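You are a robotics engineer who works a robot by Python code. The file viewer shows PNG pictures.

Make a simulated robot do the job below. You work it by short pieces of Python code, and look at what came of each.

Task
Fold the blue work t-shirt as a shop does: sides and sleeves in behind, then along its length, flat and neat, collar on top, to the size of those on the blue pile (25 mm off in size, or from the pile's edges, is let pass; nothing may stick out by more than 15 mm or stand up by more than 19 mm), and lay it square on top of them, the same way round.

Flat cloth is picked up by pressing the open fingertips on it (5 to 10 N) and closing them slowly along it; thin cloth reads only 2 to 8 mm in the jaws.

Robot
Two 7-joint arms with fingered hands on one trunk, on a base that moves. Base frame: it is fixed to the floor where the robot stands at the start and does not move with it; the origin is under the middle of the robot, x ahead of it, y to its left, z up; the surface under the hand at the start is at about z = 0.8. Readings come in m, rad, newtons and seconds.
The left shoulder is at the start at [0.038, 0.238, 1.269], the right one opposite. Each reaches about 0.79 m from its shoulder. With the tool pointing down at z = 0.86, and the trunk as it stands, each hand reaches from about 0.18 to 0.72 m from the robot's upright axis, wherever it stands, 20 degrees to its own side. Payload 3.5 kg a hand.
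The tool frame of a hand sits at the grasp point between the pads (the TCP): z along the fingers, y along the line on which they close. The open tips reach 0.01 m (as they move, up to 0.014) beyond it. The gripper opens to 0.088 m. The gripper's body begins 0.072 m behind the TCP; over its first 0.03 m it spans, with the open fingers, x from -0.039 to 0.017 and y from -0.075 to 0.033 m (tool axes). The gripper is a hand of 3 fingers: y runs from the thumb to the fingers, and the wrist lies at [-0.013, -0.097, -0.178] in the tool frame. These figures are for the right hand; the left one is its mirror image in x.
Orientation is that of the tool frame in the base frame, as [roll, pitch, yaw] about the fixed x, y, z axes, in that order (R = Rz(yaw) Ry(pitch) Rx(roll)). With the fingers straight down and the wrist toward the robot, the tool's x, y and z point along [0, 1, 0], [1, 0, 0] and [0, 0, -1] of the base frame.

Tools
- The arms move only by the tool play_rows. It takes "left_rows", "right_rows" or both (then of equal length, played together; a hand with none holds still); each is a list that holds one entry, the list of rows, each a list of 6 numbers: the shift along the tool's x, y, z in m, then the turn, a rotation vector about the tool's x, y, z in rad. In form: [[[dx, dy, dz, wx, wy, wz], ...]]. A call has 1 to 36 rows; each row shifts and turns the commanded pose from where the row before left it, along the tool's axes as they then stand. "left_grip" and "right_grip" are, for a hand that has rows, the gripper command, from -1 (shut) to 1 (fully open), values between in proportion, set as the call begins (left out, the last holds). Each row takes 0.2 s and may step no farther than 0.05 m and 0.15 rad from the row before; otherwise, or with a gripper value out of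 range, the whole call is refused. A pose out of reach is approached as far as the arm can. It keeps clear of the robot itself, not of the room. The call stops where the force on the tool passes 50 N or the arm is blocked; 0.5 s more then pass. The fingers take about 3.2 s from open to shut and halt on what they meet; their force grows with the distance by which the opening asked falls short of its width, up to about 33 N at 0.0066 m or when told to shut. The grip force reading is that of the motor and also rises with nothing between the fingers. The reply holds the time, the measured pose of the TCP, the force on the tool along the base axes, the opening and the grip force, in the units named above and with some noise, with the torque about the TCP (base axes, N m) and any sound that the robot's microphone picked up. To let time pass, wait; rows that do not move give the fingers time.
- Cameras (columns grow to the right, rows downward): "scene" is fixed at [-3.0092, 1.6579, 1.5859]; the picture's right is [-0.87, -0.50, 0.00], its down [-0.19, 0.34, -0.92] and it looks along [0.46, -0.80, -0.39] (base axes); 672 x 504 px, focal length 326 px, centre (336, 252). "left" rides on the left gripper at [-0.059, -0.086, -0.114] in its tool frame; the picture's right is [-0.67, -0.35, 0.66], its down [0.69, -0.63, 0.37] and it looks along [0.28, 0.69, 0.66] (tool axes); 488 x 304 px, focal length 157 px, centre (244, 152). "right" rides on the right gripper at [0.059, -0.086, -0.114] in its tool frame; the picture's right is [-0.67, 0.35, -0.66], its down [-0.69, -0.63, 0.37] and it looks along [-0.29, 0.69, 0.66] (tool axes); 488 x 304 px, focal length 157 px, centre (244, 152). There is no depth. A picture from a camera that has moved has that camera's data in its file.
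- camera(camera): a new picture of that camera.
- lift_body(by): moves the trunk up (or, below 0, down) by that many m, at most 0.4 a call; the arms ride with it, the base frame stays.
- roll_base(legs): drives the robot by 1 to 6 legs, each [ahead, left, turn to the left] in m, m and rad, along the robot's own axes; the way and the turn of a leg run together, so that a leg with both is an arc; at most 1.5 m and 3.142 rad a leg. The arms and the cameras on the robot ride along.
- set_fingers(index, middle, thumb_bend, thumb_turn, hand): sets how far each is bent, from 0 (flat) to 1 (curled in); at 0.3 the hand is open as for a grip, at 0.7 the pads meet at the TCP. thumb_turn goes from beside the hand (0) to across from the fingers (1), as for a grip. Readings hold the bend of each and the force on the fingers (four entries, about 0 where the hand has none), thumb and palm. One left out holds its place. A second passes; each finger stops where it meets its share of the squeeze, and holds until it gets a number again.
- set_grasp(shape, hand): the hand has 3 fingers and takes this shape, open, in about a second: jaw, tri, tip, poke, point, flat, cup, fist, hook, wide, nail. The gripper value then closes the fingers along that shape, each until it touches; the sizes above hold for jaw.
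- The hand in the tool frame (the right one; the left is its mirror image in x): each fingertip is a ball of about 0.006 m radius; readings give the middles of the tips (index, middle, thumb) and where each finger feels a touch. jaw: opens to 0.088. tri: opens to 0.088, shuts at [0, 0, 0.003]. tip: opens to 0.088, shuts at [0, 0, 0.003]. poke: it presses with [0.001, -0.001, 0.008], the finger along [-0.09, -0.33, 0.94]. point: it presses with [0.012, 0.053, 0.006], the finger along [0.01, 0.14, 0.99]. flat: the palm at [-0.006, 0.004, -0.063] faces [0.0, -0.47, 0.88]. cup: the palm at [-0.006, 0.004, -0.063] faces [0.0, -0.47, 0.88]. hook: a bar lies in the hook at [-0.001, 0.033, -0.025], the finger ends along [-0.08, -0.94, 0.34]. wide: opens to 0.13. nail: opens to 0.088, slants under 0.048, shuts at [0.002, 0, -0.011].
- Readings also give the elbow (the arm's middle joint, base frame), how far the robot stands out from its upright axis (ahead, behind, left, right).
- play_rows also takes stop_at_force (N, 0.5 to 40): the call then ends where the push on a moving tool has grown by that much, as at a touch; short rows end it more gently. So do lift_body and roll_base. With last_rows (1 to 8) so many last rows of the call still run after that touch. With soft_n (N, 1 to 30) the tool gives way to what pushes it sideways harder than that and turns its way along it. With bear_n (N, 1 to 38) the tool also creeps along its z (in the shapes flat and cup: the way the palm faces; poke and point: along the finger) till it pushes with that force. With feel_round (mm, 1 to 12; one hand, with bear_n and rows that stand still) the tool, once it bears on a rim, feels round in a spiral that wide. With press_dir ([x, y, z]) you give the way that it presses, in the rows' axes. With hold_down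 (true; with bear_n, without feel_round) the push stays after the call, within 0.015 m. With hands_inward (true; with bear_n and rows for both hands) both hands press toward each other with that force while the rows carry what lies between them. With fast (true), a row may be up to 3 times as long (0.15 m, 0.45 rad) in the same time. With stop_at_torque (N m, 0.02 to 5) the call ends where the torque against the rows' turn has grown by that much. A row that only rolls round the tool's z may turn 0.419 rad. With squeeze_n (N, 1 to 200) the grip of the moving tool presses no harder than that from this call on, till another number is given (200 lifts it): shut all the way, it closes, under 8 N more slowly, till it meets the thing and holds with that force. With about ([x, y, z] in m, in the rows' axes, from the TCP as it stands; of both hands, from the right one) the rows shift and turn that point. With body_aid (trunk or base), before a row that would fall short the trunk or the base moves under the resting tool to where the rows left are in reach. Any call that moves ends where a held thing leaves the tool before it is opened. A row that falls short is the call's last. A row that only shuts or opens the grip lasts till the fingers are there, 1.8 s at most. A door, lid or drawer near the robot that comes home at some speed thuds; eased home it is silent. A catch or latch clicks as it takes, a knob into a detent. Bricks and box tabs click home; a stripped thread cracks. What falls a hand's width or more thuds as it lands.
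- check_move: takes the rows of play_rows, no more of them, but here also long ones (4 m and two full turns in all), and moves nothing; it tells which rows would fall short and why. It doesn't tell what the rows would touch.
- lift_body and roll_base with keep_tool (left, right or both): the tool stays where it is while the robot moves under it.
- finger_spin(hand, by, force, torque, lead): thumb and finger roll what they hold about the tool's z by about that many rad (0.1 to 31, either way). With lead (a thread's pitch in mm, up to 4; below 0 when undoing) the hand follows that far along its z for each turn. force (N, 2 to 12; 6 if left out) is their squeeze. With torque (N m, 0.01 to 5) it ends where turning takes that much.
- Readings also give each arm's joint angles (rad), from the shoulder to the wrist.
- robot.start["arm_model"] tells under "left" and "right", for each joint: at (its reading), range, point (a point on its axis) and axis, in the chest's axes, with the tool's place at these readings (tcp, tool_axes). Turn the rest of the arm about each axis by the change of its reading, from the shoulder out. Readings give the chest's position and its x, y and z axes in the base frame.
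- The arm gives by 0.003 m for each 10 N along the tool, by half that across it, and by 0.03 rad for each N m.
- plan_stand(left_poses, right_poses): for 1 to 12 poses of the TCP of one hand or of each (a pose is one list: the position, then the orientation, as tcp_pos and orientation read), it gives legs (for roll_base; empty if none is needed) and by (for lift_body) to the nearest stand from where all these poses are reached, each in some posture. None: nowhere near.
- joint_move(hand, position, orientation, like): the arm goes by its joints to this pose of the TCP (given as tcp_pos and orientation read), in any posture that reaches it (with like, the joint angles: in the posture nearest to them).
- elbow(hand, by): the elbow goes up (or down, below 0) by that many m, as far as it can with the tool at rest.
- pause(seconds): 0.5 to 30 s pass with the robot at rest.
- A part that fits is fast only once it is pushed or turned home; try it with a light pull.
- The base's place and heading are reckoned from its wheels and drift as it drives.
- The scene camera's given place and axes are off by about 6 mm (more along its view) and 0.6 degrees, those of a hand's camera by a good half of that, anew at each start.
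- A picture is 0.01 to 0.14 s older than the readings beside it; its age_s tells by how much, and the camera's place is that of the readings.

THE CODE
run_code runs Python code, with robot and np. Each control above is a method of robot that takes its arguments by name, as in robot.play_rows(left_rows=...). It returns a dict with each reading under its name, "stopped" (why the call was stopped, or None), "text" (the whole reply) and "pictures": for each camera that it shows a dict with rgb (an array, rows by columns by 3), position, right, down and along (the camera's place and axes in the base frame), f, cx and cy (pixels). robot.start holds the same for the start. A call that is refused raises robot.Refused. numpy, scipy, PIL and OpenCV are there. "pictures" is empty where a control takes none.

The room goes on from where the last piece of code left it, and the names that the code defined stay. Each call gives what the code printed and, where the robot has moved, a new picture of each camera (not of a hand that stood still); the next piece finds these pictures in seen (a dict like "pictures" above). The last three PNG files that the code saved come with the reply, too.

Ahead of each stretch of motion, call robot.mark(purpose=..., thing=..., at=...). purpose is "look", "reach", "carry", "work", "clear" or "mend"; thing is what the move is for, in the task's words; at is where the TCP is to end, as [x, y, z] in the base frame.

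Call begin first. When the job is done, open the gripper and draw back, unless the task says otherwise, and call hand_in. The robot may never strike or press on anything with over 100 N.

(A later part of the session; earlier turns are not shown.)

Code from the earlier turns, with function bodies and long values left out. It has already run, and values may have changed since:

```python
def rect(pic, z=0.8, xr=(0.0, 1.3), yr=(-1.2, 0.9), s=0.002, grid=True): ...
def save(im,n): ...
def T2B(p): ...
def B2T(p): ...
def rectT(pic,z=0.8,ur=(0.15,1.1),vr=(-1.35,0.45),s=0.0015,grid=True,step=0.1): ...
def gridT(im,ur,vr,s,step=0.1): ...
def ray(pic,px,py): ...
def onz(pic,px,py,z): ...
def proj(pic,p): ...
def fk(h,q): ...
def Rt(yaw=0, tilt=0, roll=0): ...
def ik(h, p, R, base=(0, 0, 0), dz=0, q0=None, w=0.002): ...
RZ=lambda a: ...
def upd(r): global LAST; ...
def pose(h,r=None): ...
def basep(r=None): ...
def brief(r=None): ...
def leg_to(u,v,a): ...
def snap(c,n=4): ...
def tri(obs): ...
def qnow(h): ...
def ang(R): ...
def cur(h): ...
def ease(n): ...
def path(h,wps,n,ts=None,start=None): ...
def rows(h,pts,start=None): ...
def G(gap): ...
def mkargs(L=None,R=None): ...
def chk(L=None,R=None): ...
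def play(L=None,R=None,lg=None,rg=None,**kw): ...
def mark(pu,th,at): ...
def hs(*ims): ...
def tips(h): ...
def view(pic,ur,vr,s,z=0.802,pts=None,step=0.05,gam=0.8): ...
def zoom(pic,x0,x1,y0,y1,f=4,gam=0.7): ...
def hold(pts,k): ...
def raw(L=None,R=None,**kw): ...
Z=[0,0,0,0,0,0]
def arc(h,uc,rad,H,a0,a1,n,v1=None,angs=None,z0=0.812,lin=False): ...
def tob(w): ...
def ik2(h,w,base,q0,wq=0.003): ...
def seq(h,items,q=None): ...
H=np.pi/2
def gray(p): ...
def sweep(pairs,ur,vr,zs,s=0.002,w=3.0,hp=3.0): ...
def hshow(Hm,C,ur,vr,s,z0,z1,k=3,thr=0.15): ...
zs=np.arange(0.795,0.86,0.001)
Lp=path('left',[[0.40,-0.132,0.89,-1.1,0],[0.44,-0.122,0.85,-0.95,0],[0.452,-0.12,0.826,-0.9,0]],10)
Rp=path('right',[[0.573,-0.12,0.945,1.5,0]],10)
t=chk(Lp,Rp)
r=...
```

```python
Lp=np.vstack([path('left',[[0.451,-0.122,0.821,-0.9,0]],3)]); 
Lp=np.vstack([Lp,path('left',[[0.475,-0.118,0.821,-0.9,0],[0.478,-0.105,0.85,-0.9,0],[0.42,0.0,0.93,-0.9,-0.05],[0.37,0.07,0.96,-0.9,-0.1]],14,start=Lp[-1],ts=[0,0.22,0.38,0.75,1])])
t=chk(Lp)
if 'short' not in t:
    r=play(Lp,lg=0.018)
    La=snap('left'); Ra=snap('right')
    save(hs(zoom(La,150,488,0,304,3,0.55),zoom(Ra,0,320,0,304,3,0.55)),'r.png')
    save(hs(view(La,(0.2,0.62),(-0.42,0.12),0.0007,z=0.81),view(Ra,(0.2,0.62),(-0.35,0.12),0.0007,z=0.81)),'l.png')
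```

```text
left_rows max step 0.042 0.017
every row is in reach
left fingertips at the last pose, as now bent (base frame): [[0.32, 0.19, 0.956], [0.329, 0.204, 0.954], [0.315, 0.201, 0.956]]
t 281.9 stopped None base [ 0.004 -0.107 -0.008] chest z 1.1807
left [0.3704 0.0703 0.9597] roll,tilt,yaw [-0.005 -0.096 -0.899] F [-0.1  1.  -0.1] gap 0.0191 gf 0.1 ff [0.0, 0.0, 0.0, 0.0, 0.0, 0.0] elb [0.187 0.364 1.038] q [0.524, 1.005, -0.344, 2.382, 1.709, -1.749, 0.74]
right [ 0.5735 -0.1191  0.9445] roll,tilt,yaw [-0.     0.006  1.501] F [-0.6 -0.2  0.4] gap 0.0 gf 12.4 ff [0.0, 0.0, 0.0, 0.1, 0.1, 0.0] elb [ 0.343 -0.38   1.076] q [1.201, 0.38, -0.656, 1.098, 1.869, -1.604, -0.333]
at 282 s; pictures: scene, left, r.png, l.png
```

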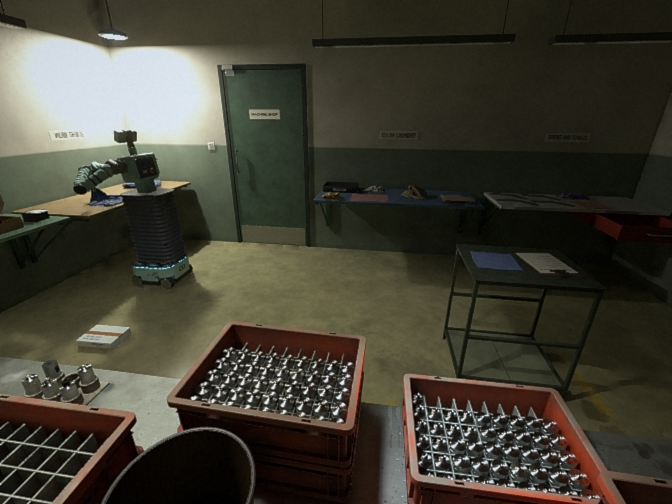

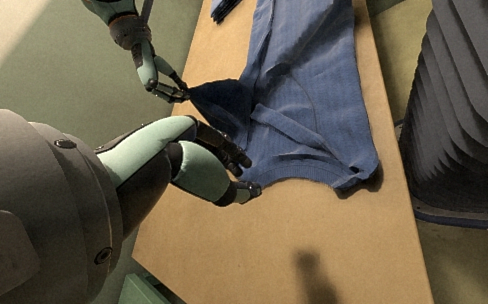

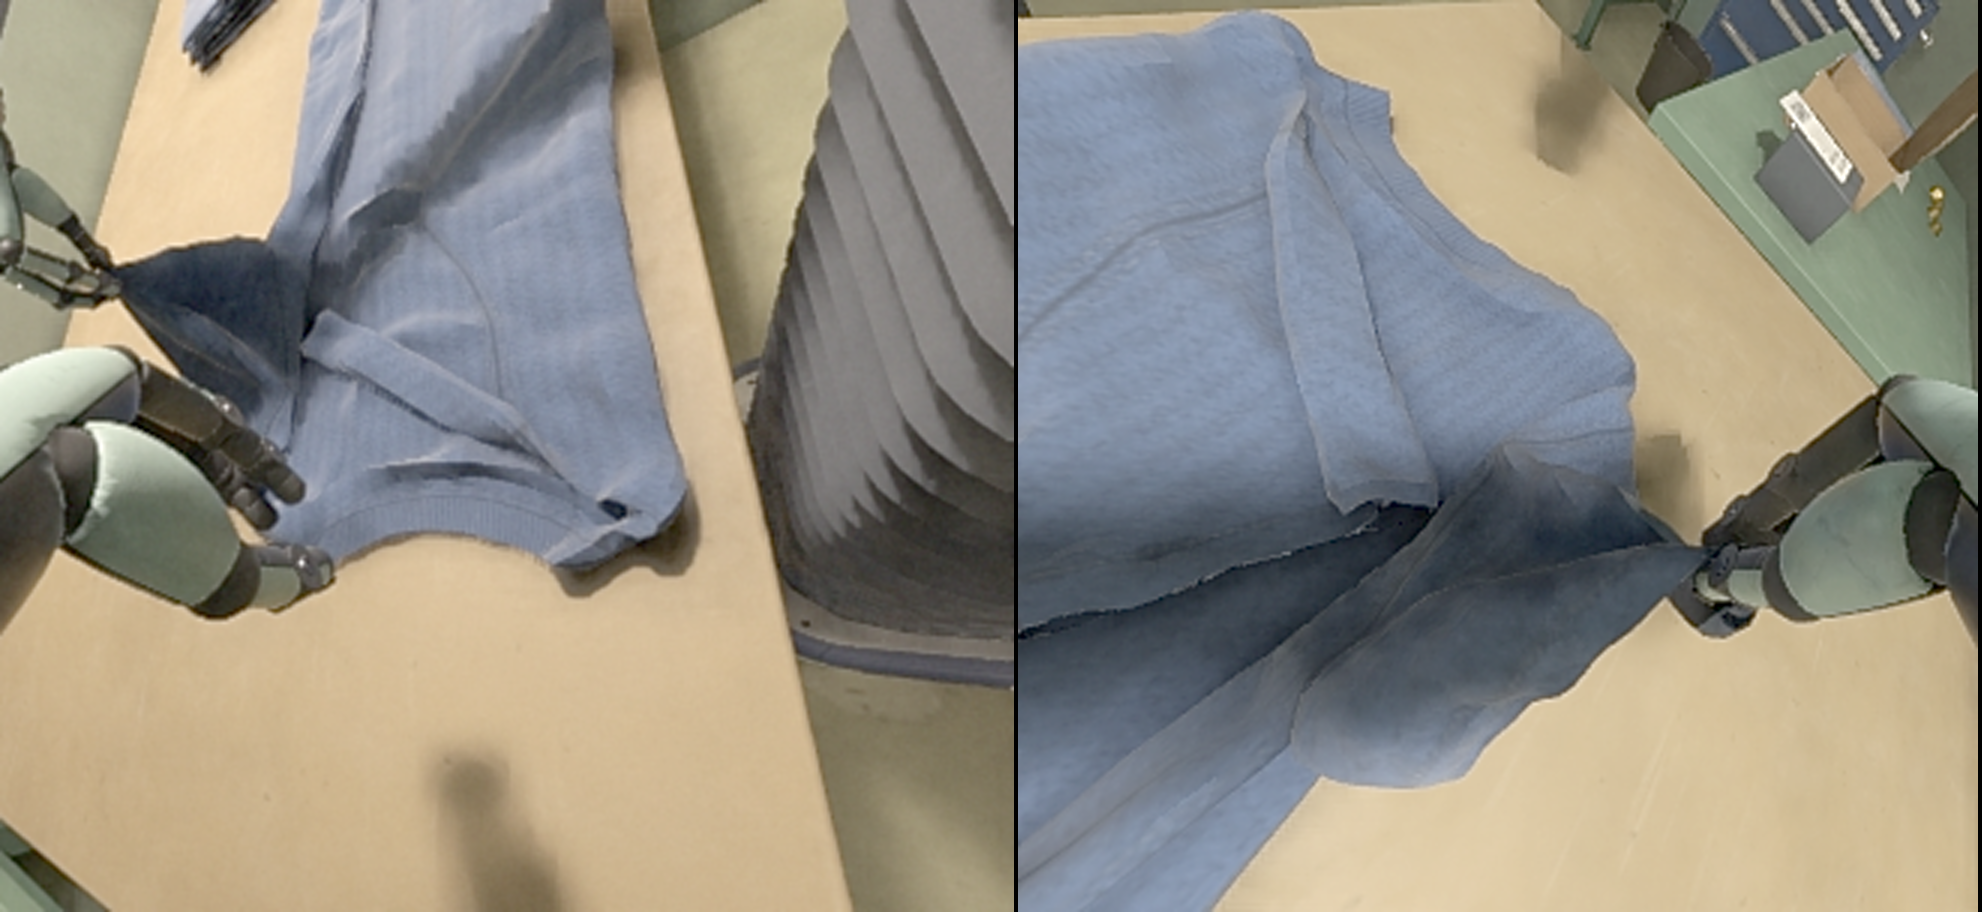

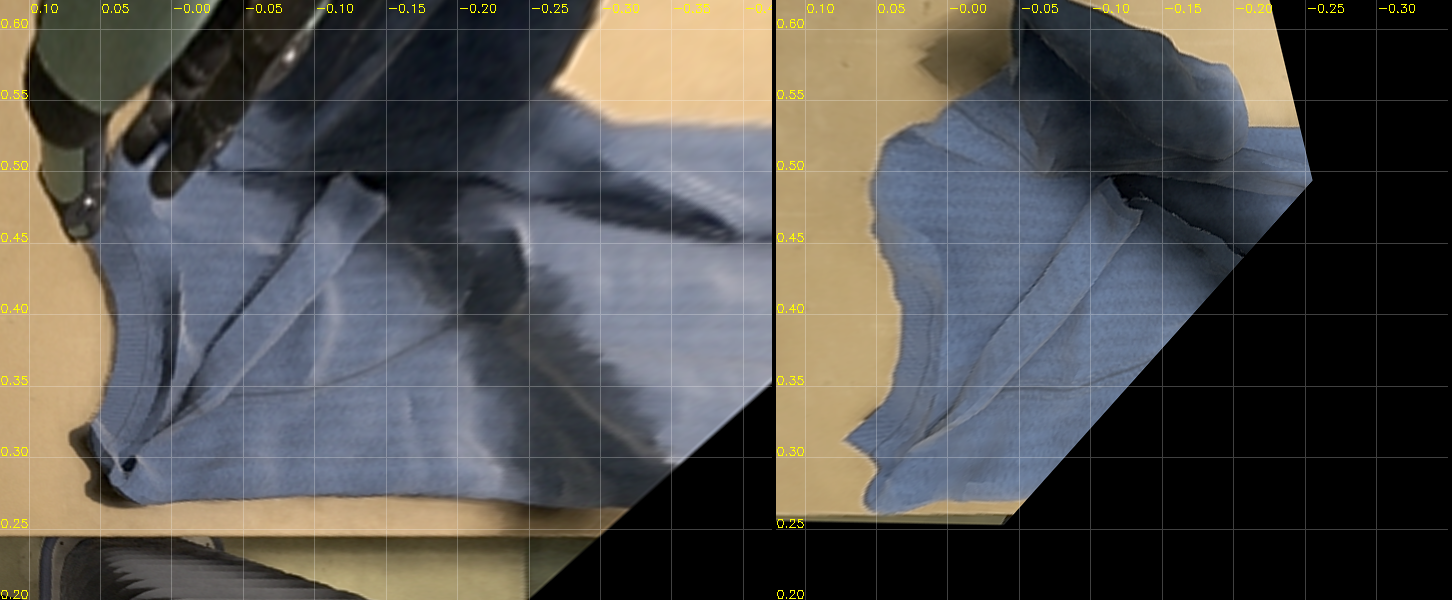

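```python
A=path('left',[[0.385,-0.06,0.90,-0.75,-0.03],[0.397,-0.105,0.845,-0.69,0.01],[0.399,-0.104,0.8225,-0.69,0.01]],10)
B=path('left',[[0.415,-0.06,0.8225,-0.69,0.01],[0.43,-0.018,0.8225,-0.69,0.01]],8,start=A[-1])
C=path('left',[[0.43,-0.005,0.85,-0.7,0],[0.39,0.04,0.92,-0.8,-0.05],[0.37,0.06,0.96,-0.85,-0.1]],8,start=B[-1])
Lp=np.vstack([A,B,C]); t=chk(Lp)
if 'short' not in t:
    r=play(Lp,lg=0.066)
    La=snap('left'); Ra=snap('right')
    save(hs(zoom(La,150,488,0,304,3,0.55),zoom(Ra,0,320,0,304,3,0.55)),'r.png')
    save(hs(view(La,(0.2,0.62),(-0.42,0.12),0.0007,z=0.81),view(Ra,(0.2,0.62),(-0.35,0.12),0.0007,z=0.81)),'l.png')
```

```text
left_rows max step 0.032 0.04
every row is in reach
left fingertips at the last pose, as now bent (base frame): [[0.335, 0.175, 0.955], [0.342, 0.187, 0.955], [0.311, 0.194, 0.959]]
t 287.6 stopped None base [ 0.005 -0.107 -0.008] chest z 1.1817
left [0.3696 0.0604 0.9598] roll,tilt,yaw [-0.002 -0.104 -0.85 ] F [0.8 0.4 0.3] gap 0.0661 gf 0.1 ff [0.2, 0.0, 0.1, 0.0, 0.0, 0.1] elb [0.202 0.379 1.085] q [0.663, 1.143, -0.55, 2.402, 1.616, -1.559, 0.831]
right [ 0.5734 -0.1185  0.945 ] roll,tilt,yaw [-0.     0.006  1.501] F [ 0.2 -0.9  0.3] gap 0.0 gf 12.5 ff [0.1, 0.0, 0.0, 0.1, 0.1, 0.0] elb [ 0.343 -0.379  1.077] q [1.201, 0.377, -0.656, 1.093, 1.868, -1.602, -0.339]
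at 288 s; pictures: scene, left, r.png, l.png
```

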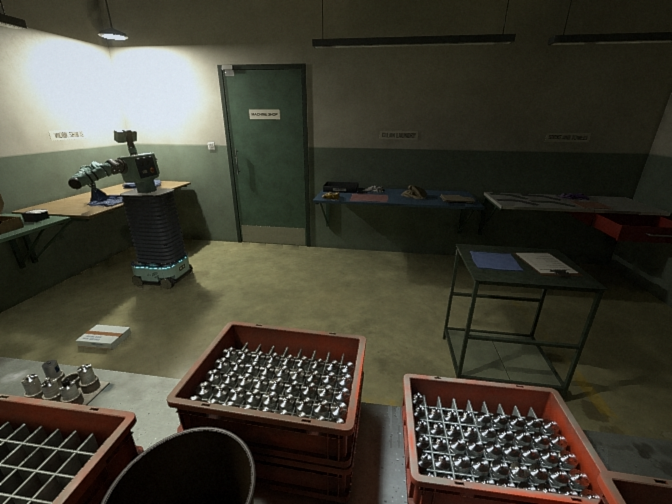

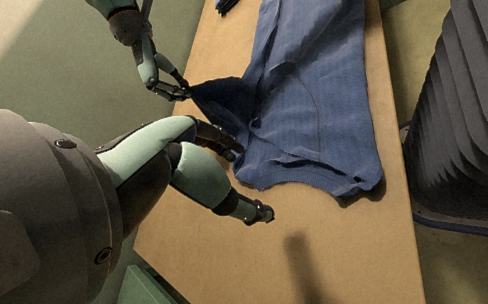

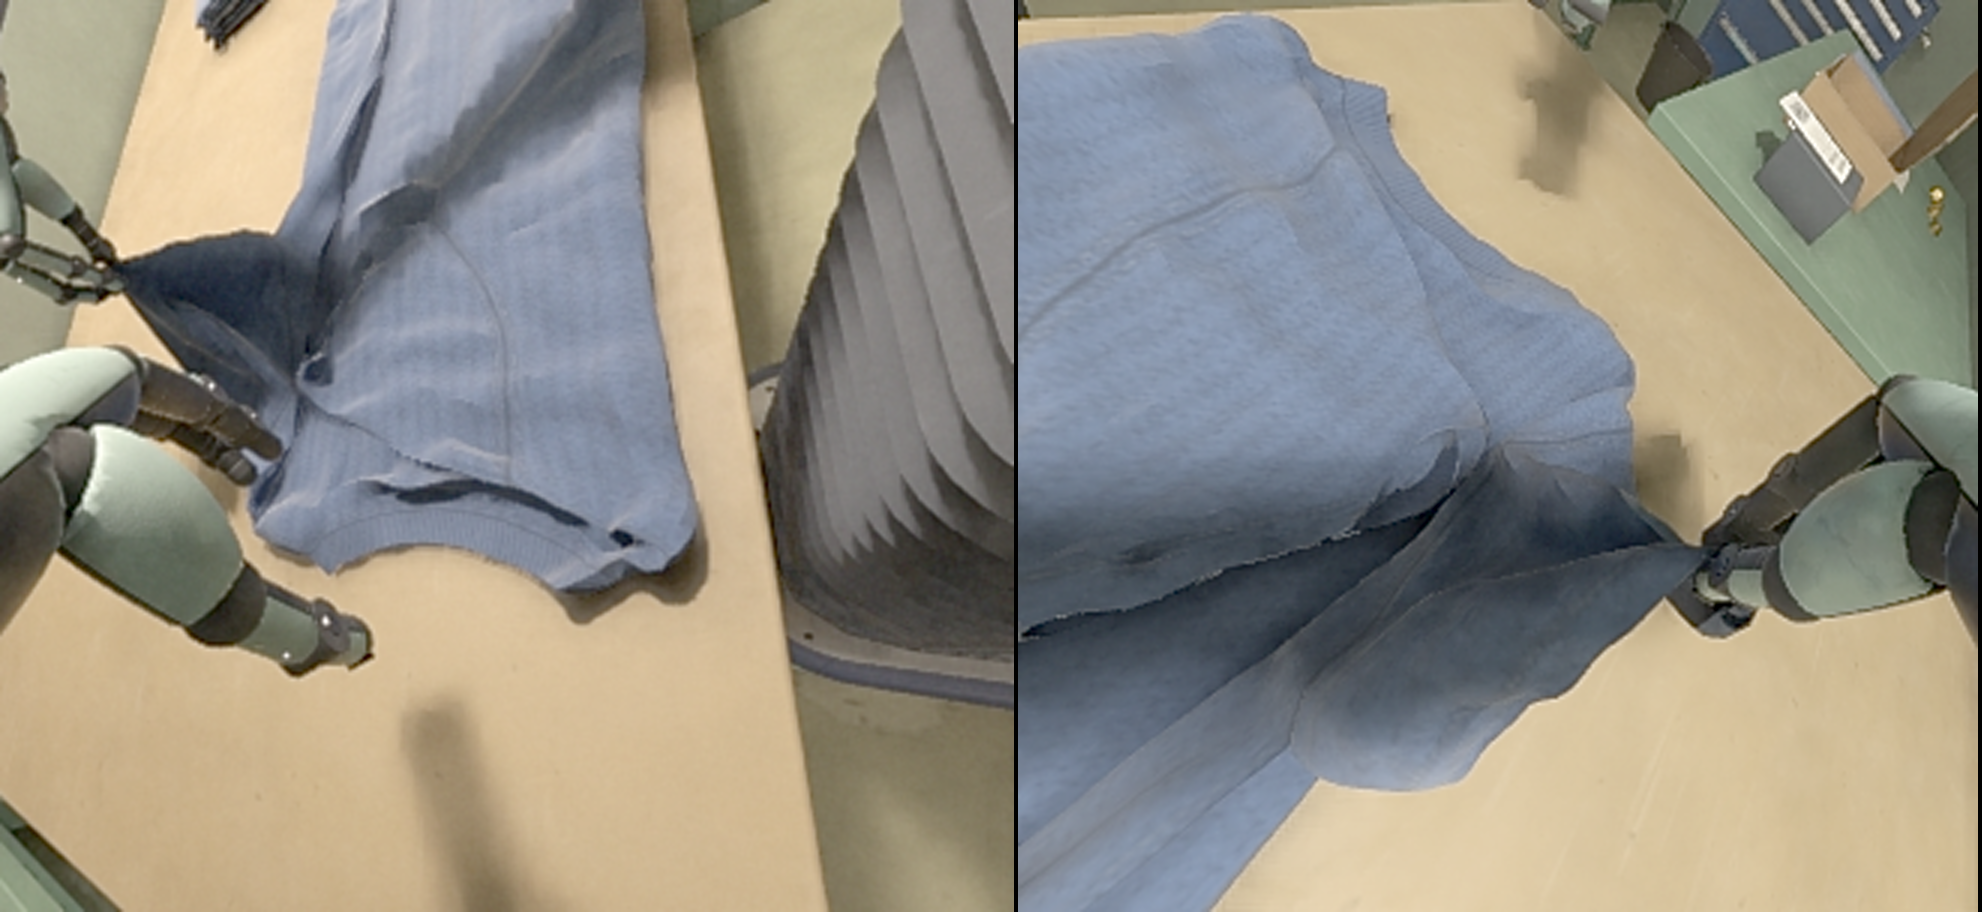

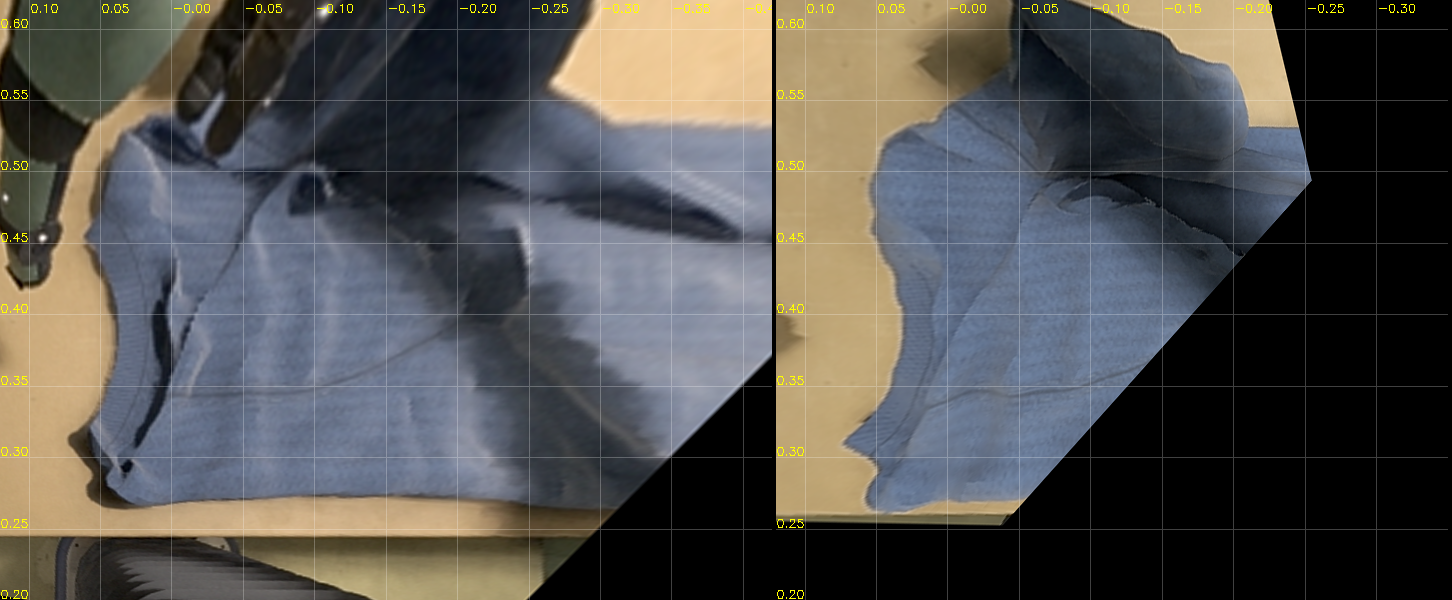

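```python
Rp=path('right',[[0.50,-0.115,0.955,1.35,0],[0.425,-0.113,0.91,1.1,0],[0.375,-0.113,0.842,0.95,0]],14)
t=chk(None,Rp)
if 'short' not in t:
    r=play(None,Rp)
    La=snap('left'); Ra=snap('right')
    save(hs(zoom(La,150,488,0,304,3,0.55),zoom(Ra,0,320,0,304,3,0.55)),'r.png')
    save(hs(view(La,(0.2,0.62),(-0.42,0.12),0.0007,z=0.81),view(Ra,(0.2,0.62),(-0.35,0.12),0.0007,z=0.81)),'l.png')
```

```text
right_rows max step 0.024 0.07
every row is in reach
right fingertips at the last pose, as now bent (base frame): [[0.387, 0.03, 0.838], [0.4, 0.026, 0.837], [0.389, 0.017, 0.838]]
t 291.0 stopped None base [ 0.004 -0.107 -0.008] chest z 1.1812
left [0.37   0.0601 0.9596] roll,tilt,yaw [-0.003 -0.105 -0.85 ] F [0.3 0.5 0.5] gap 0.0661 gf 0.0 ff [0.0, 0.1, 0.2, 0.0, 0.0, 0.0] elb [0.203 0.379 1.085] q [0.668, 1.141, -0.552, 2.398, 1.62, -1.559, 0.831]
right [ 0.3749 -0.1134  0.8416] roll,tilt,yaw [ 0.    -0.004  0.951] F [1.2 0.2 1.2] gap 0.0 gf 12.3 ff [0.1, 0.1, 0.0, 0.0, 0.1, 0.0] elb [ 0.226 -0.461  0.956] q [0.637, 0.525, -0.902, 2.08, 1.012, -1.496, 0.756]
at 291 s; pictures: scene, right, r.png, l.png
```

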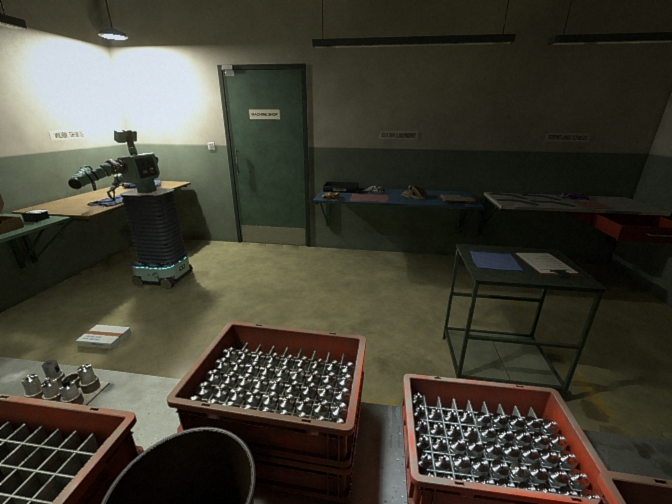

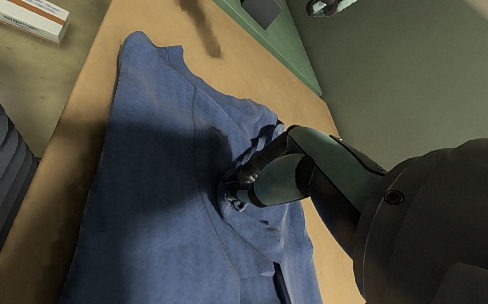

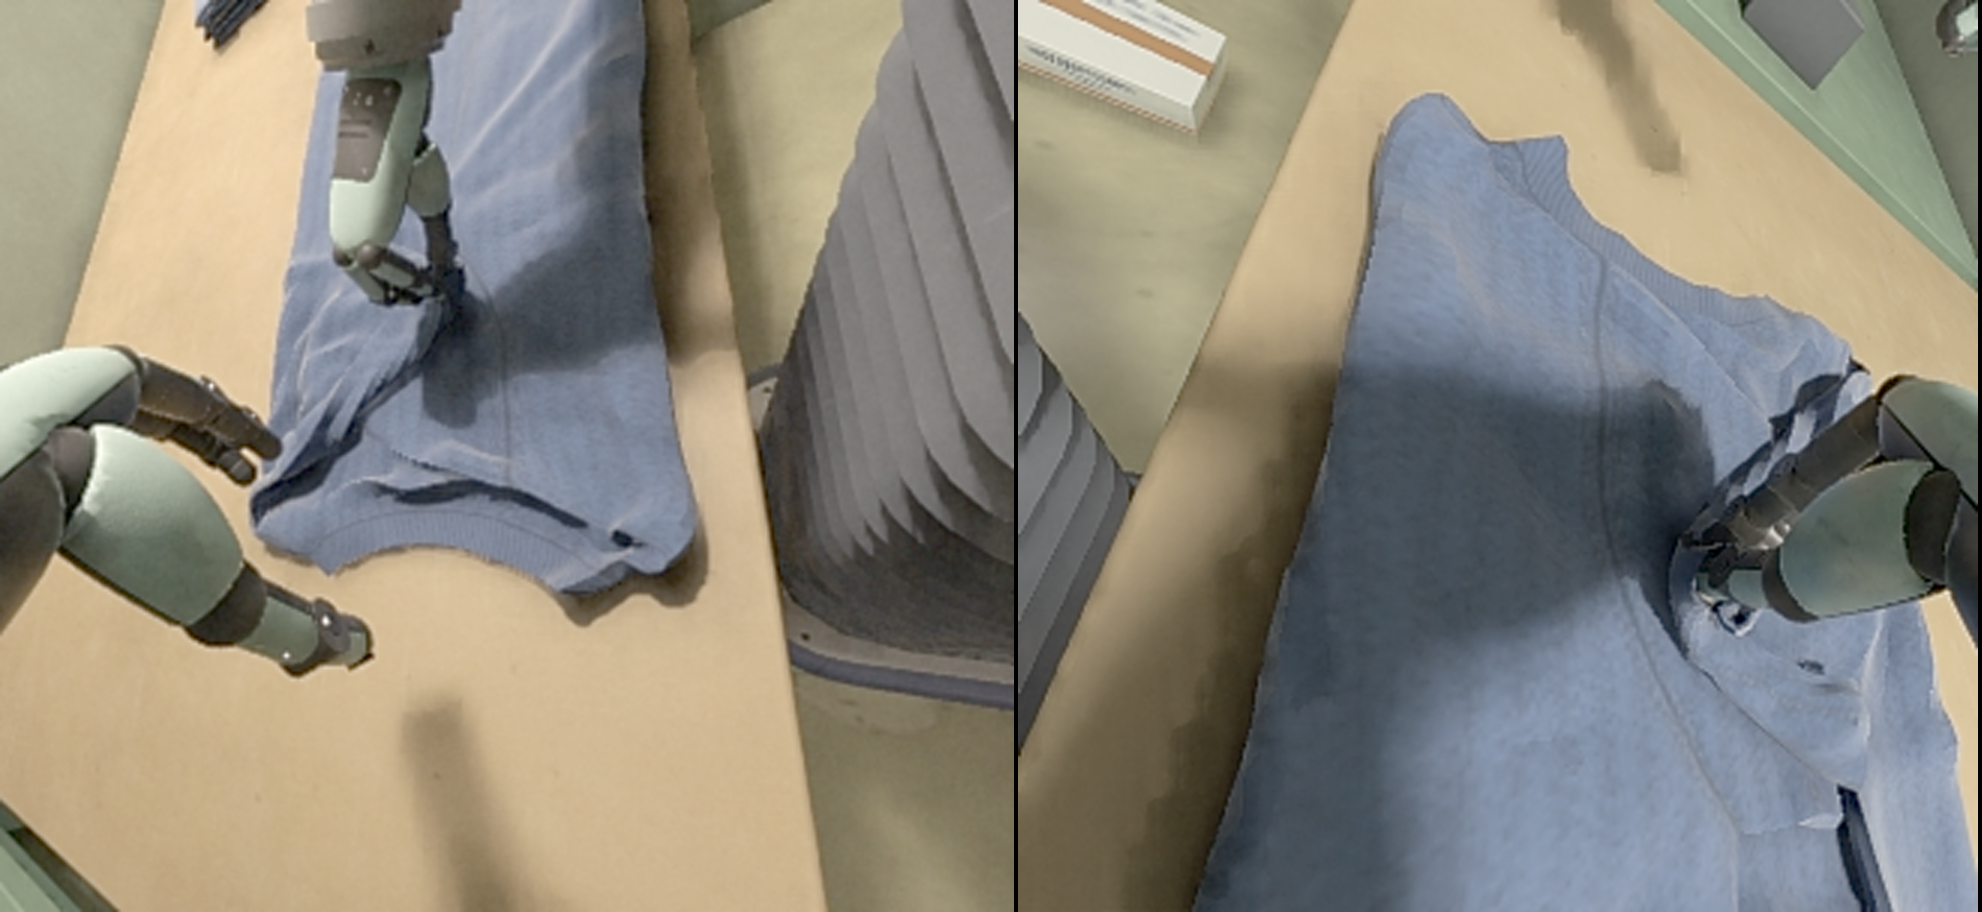

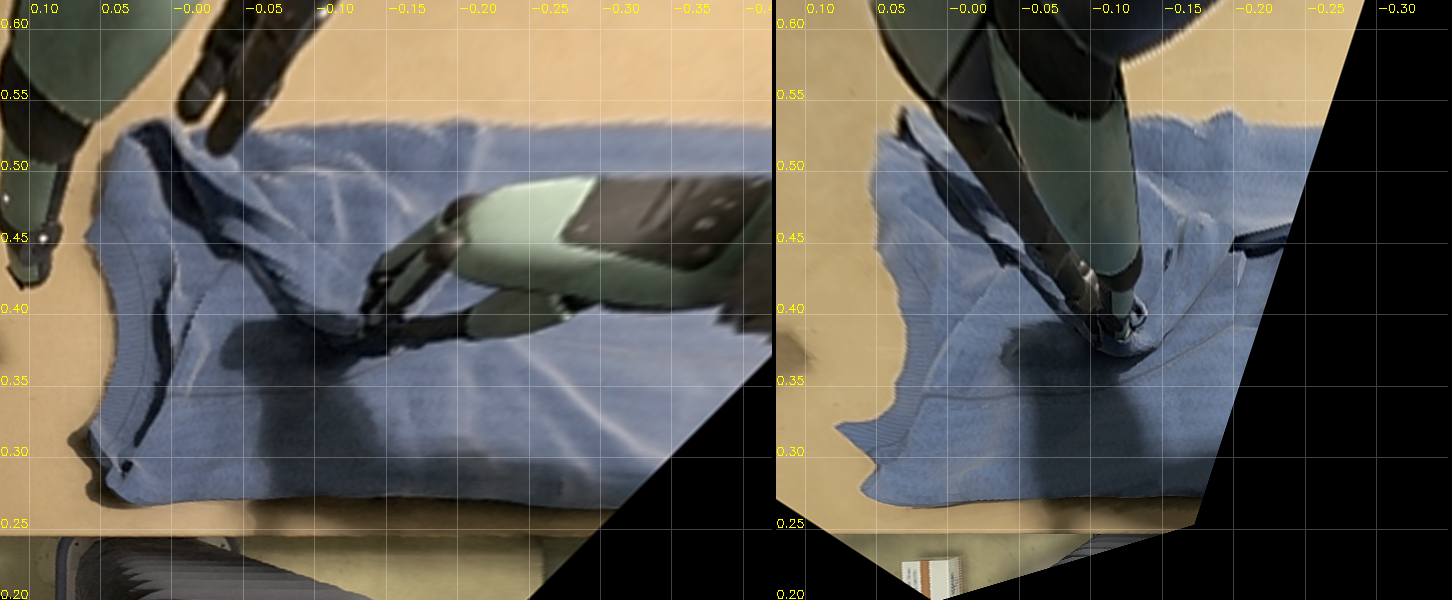

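```python
r=play(None,path('right',[[0.356,-0.113,0.826,0.95,0]],4))
Rp=np.vstack([[cur('right')]*3,path('right',[[0.322,-0.125,0.824,0.95,0],[0.315,-0.135,0.85,1.0,0],[0.40,-0.22,0.94,1.3,-0.08],[0.47,-0.27,0.965,1.45,-0.1]],14,ts=[0,0.25,0.4,0.78,1])])
t=chk(None,Rp)
if 'short' not in t:
    r=play(None,Rp,rg=0.018)
    La=snap('left'); Ra=snap('right')
    save(hs(zoom(La,150,488,0,304,3,0.55),zoom(Ra,0,320,0,304,3,0.55)),'r.png')
    save(hs(view(La,(0.2,0.62),(-0.42,0.12),0.0007,z=0.815),view(Ra,(0.2,0.62),(-0.42,0.12),0.0007,z=0.815)),'l.png')
```

```text
t 292.2 stopped None base [ 0.005 -0.107 -0.008] chest z 1.1812
left [0.37   0.0601 0.9596] roll,tilt,yaw [-0.003 -0.105 -0.85 ] F [0.2 0.6 0.4] gap 0.0661 gf 0.0 ff [0.0, 0.0, 0.0, 0.0, 0.0, 0.0] elb [0.203 0.379 1.085] q [0.668, 1.141, -0.552, 2.396, 1.62, -1.559, 0.829]
right [ 0.3558 -0.1133  0.8262] roll,tilt,yaw [ 0.    -0.004  0.951] F [-0.1  1.4  0.7] gap 0.0 gf 11.2 ff [0.1, 0.1, 0.0, 0.1, 0.0, 0.0] elb [ 0.21  -0.463  0.946] q [0.581, 0.524, -0.935, 2.107, 0.939, -1.478, 0.761]
right_rows max step 0.044 0.088
every row is in reach
right fingertips at the last pose, as now bent (base frame): [[0.53, -0.087, 0.961], [0.542, -0.084, 0.96], [0.537, -0.097, 0.962]]
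t 296.9 stopped None base [ 0.004 -0.107 -0.008] chest z 1.1819
left [0.37   0.0595 0.9596] roll,tilt,yaw [-0.002 -0.105 -0.85 ] F [-0.2  0.3 -0.1] gap 0.0661 gf 0.1 ff [0.0, 0.0, 0.1, 0.1, 0.0, 0.0] elb [0.203 0.379 1.085] q [0.665, 1.141, -0.552, 2.398, 1.616, -1.559, 0.829]
right [ 0.4695 -0.271   0.9653] roll,tilt,yaw [-0.007 -0.098  1.447] F [-1.4 -0.1  0.7] gap 0.0183 gf 0.0 ff [0.1, 0.1, 0.1, 0.0, 0.0, 0.1] elb [ 0.268 -0.545  1.087] q [0.937, 0.937, -0.646, 1.81, 2.046, -1.641, -0.079]
at 297 s; pictures: scene, right, r.png, l.png
```

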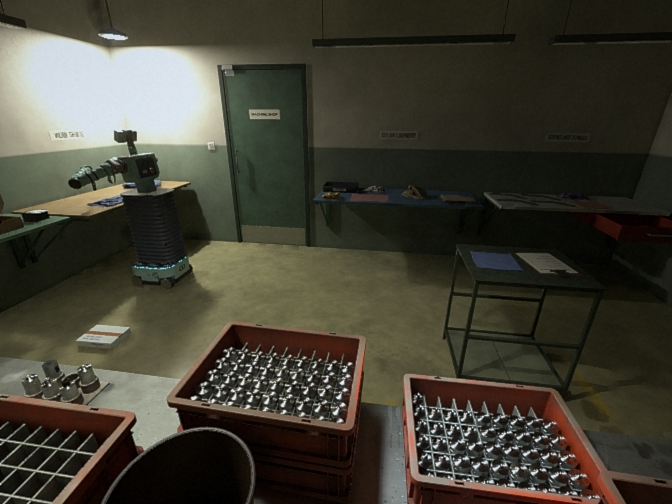

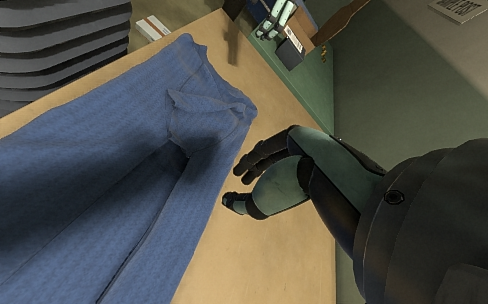

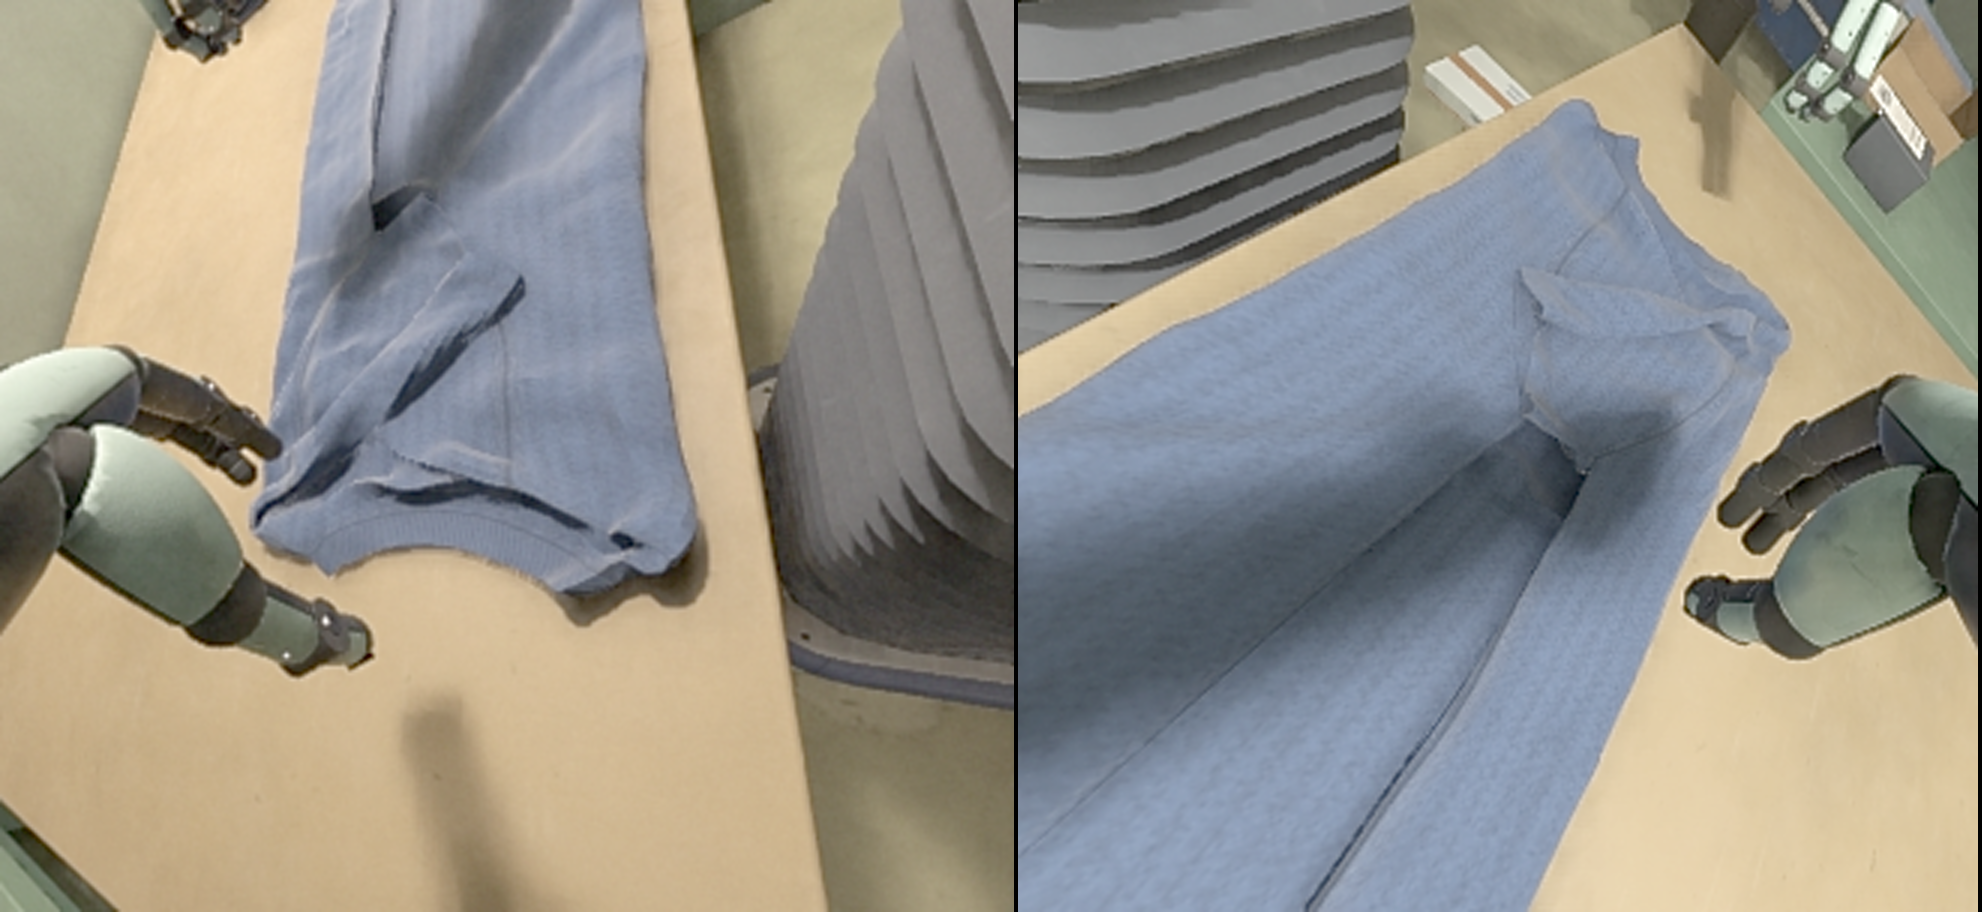

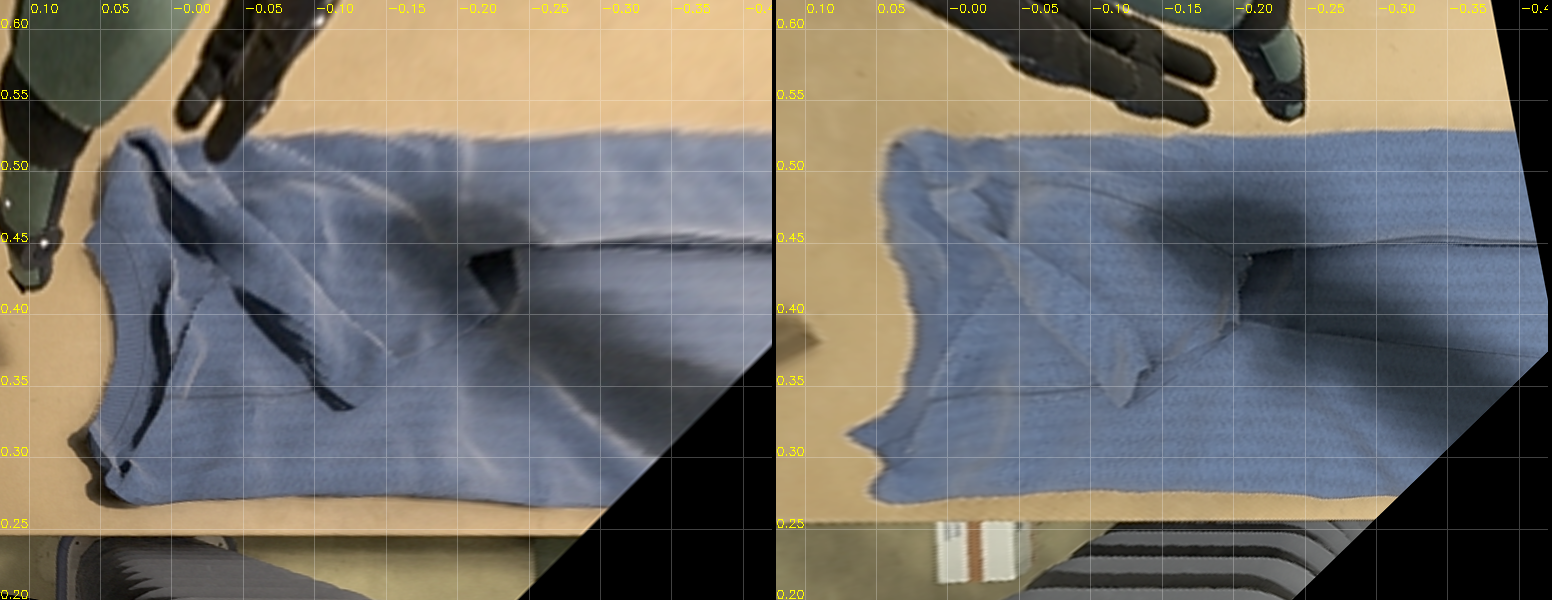

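```python
import inspect
print(brief())
La=snap('left',4); Ra=snap('right',4)
save(hs(zoom(La,0,488,0,304,2,1.0),zoom(Ra,0,488,0,304,2,1.0)),'a.png')
save(hs(view(La,(0.2,0.62),(-0.45,0.15),1500,z=0.812),view(Ra,(0.2,0.62),(-0.45,0.15),1500,z=0.812)),'b.png')
```

```text
t 296.9 stopped None base [ 0.004 -0.107 -0.008] chest z 1.1819
left [0.37   0.0595 0.9596] roll,tilt,yaw [-0.002 -0.105 -0.85 ] F [-0.2  0.3 -0.1] gap 0.0661 gf 0.1 ff [0.0, 0.0, 0.1, 0.1, 0.0, 0.0] elb [0.203 0.379 1.085] q [0.665, 1.141, -0.552, 2.398, 1.616, -1.559, 0.829]
right [ 0.4695 -0.271   0.9653] roll,tilt,yaw [-0.007 -0.098  1.447] F [-1.4 -0.1  0.7] gap 0.0183 gf 0.0 ff [0.1, 0.1, 0.1, 0.0, 0.0, 0.1] elb [ 0.268 -0.545  1.087] q [0.937, 0.937, -0.646, 1.81, 2.046, -1.641, -0.079]
None
at 297 s; pictures: a.png
```

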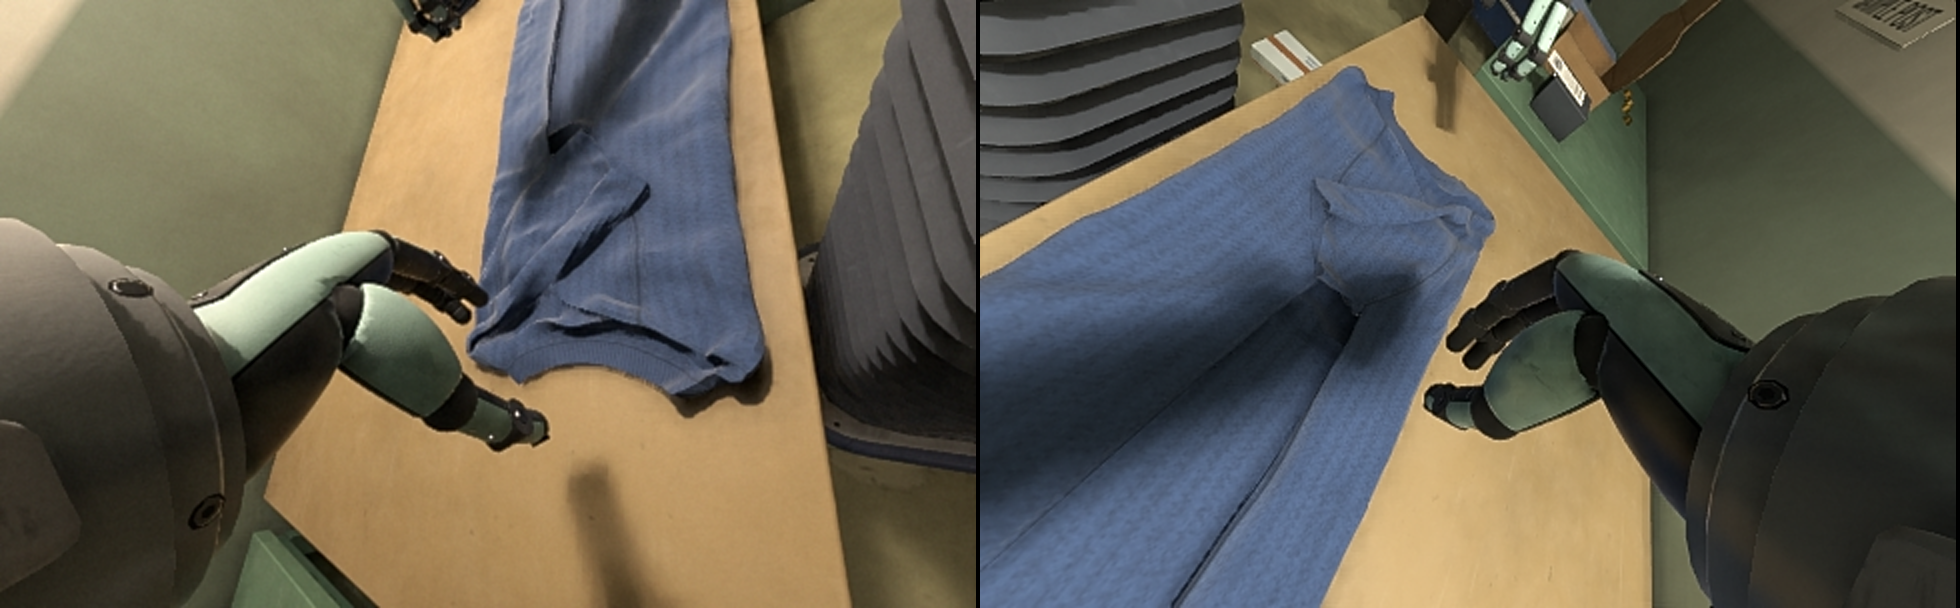

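```python
save(hs(view(La,(0.2,0.62),(-0.35,0.15),0.0006,z=0.812),view(Ra,(0.2,0.62),(-0.35,0.15),0.0006,z=0.812)),'b.png')
save(hs(zoom(La,220,400,30,220,5,0.8),zoom(Ra,140,280,20,180,6,0.7)),'c.png')
print(zs)
```

```text
[0.795 0.796 0.797 0.798 0.799 0.8   0.801 0.802 0.803 0.804 0.805 0.806
 0.807 0.808 0.809 0.81  0.811 0.812 0.813 0.814 0.815 0.816 0.817 0.818
 0.819 0.82  0.821 0.822 0.823 0.824 0.825 0.826 0.827 0.828 0.829 0.83
 0.831 0.832 0.833 0.834 0.835 0.836 0.837 0.838 0.839 0.84  0.841 0.842
 0.843 0.844 0.845 0.846 0.847 0.848 0.849 0.85  0.851 0.852 0.853 0.854
 0.855 0.856 0.857 0.858 0.859]
at 297 s; pictures: b.png, c.png
```

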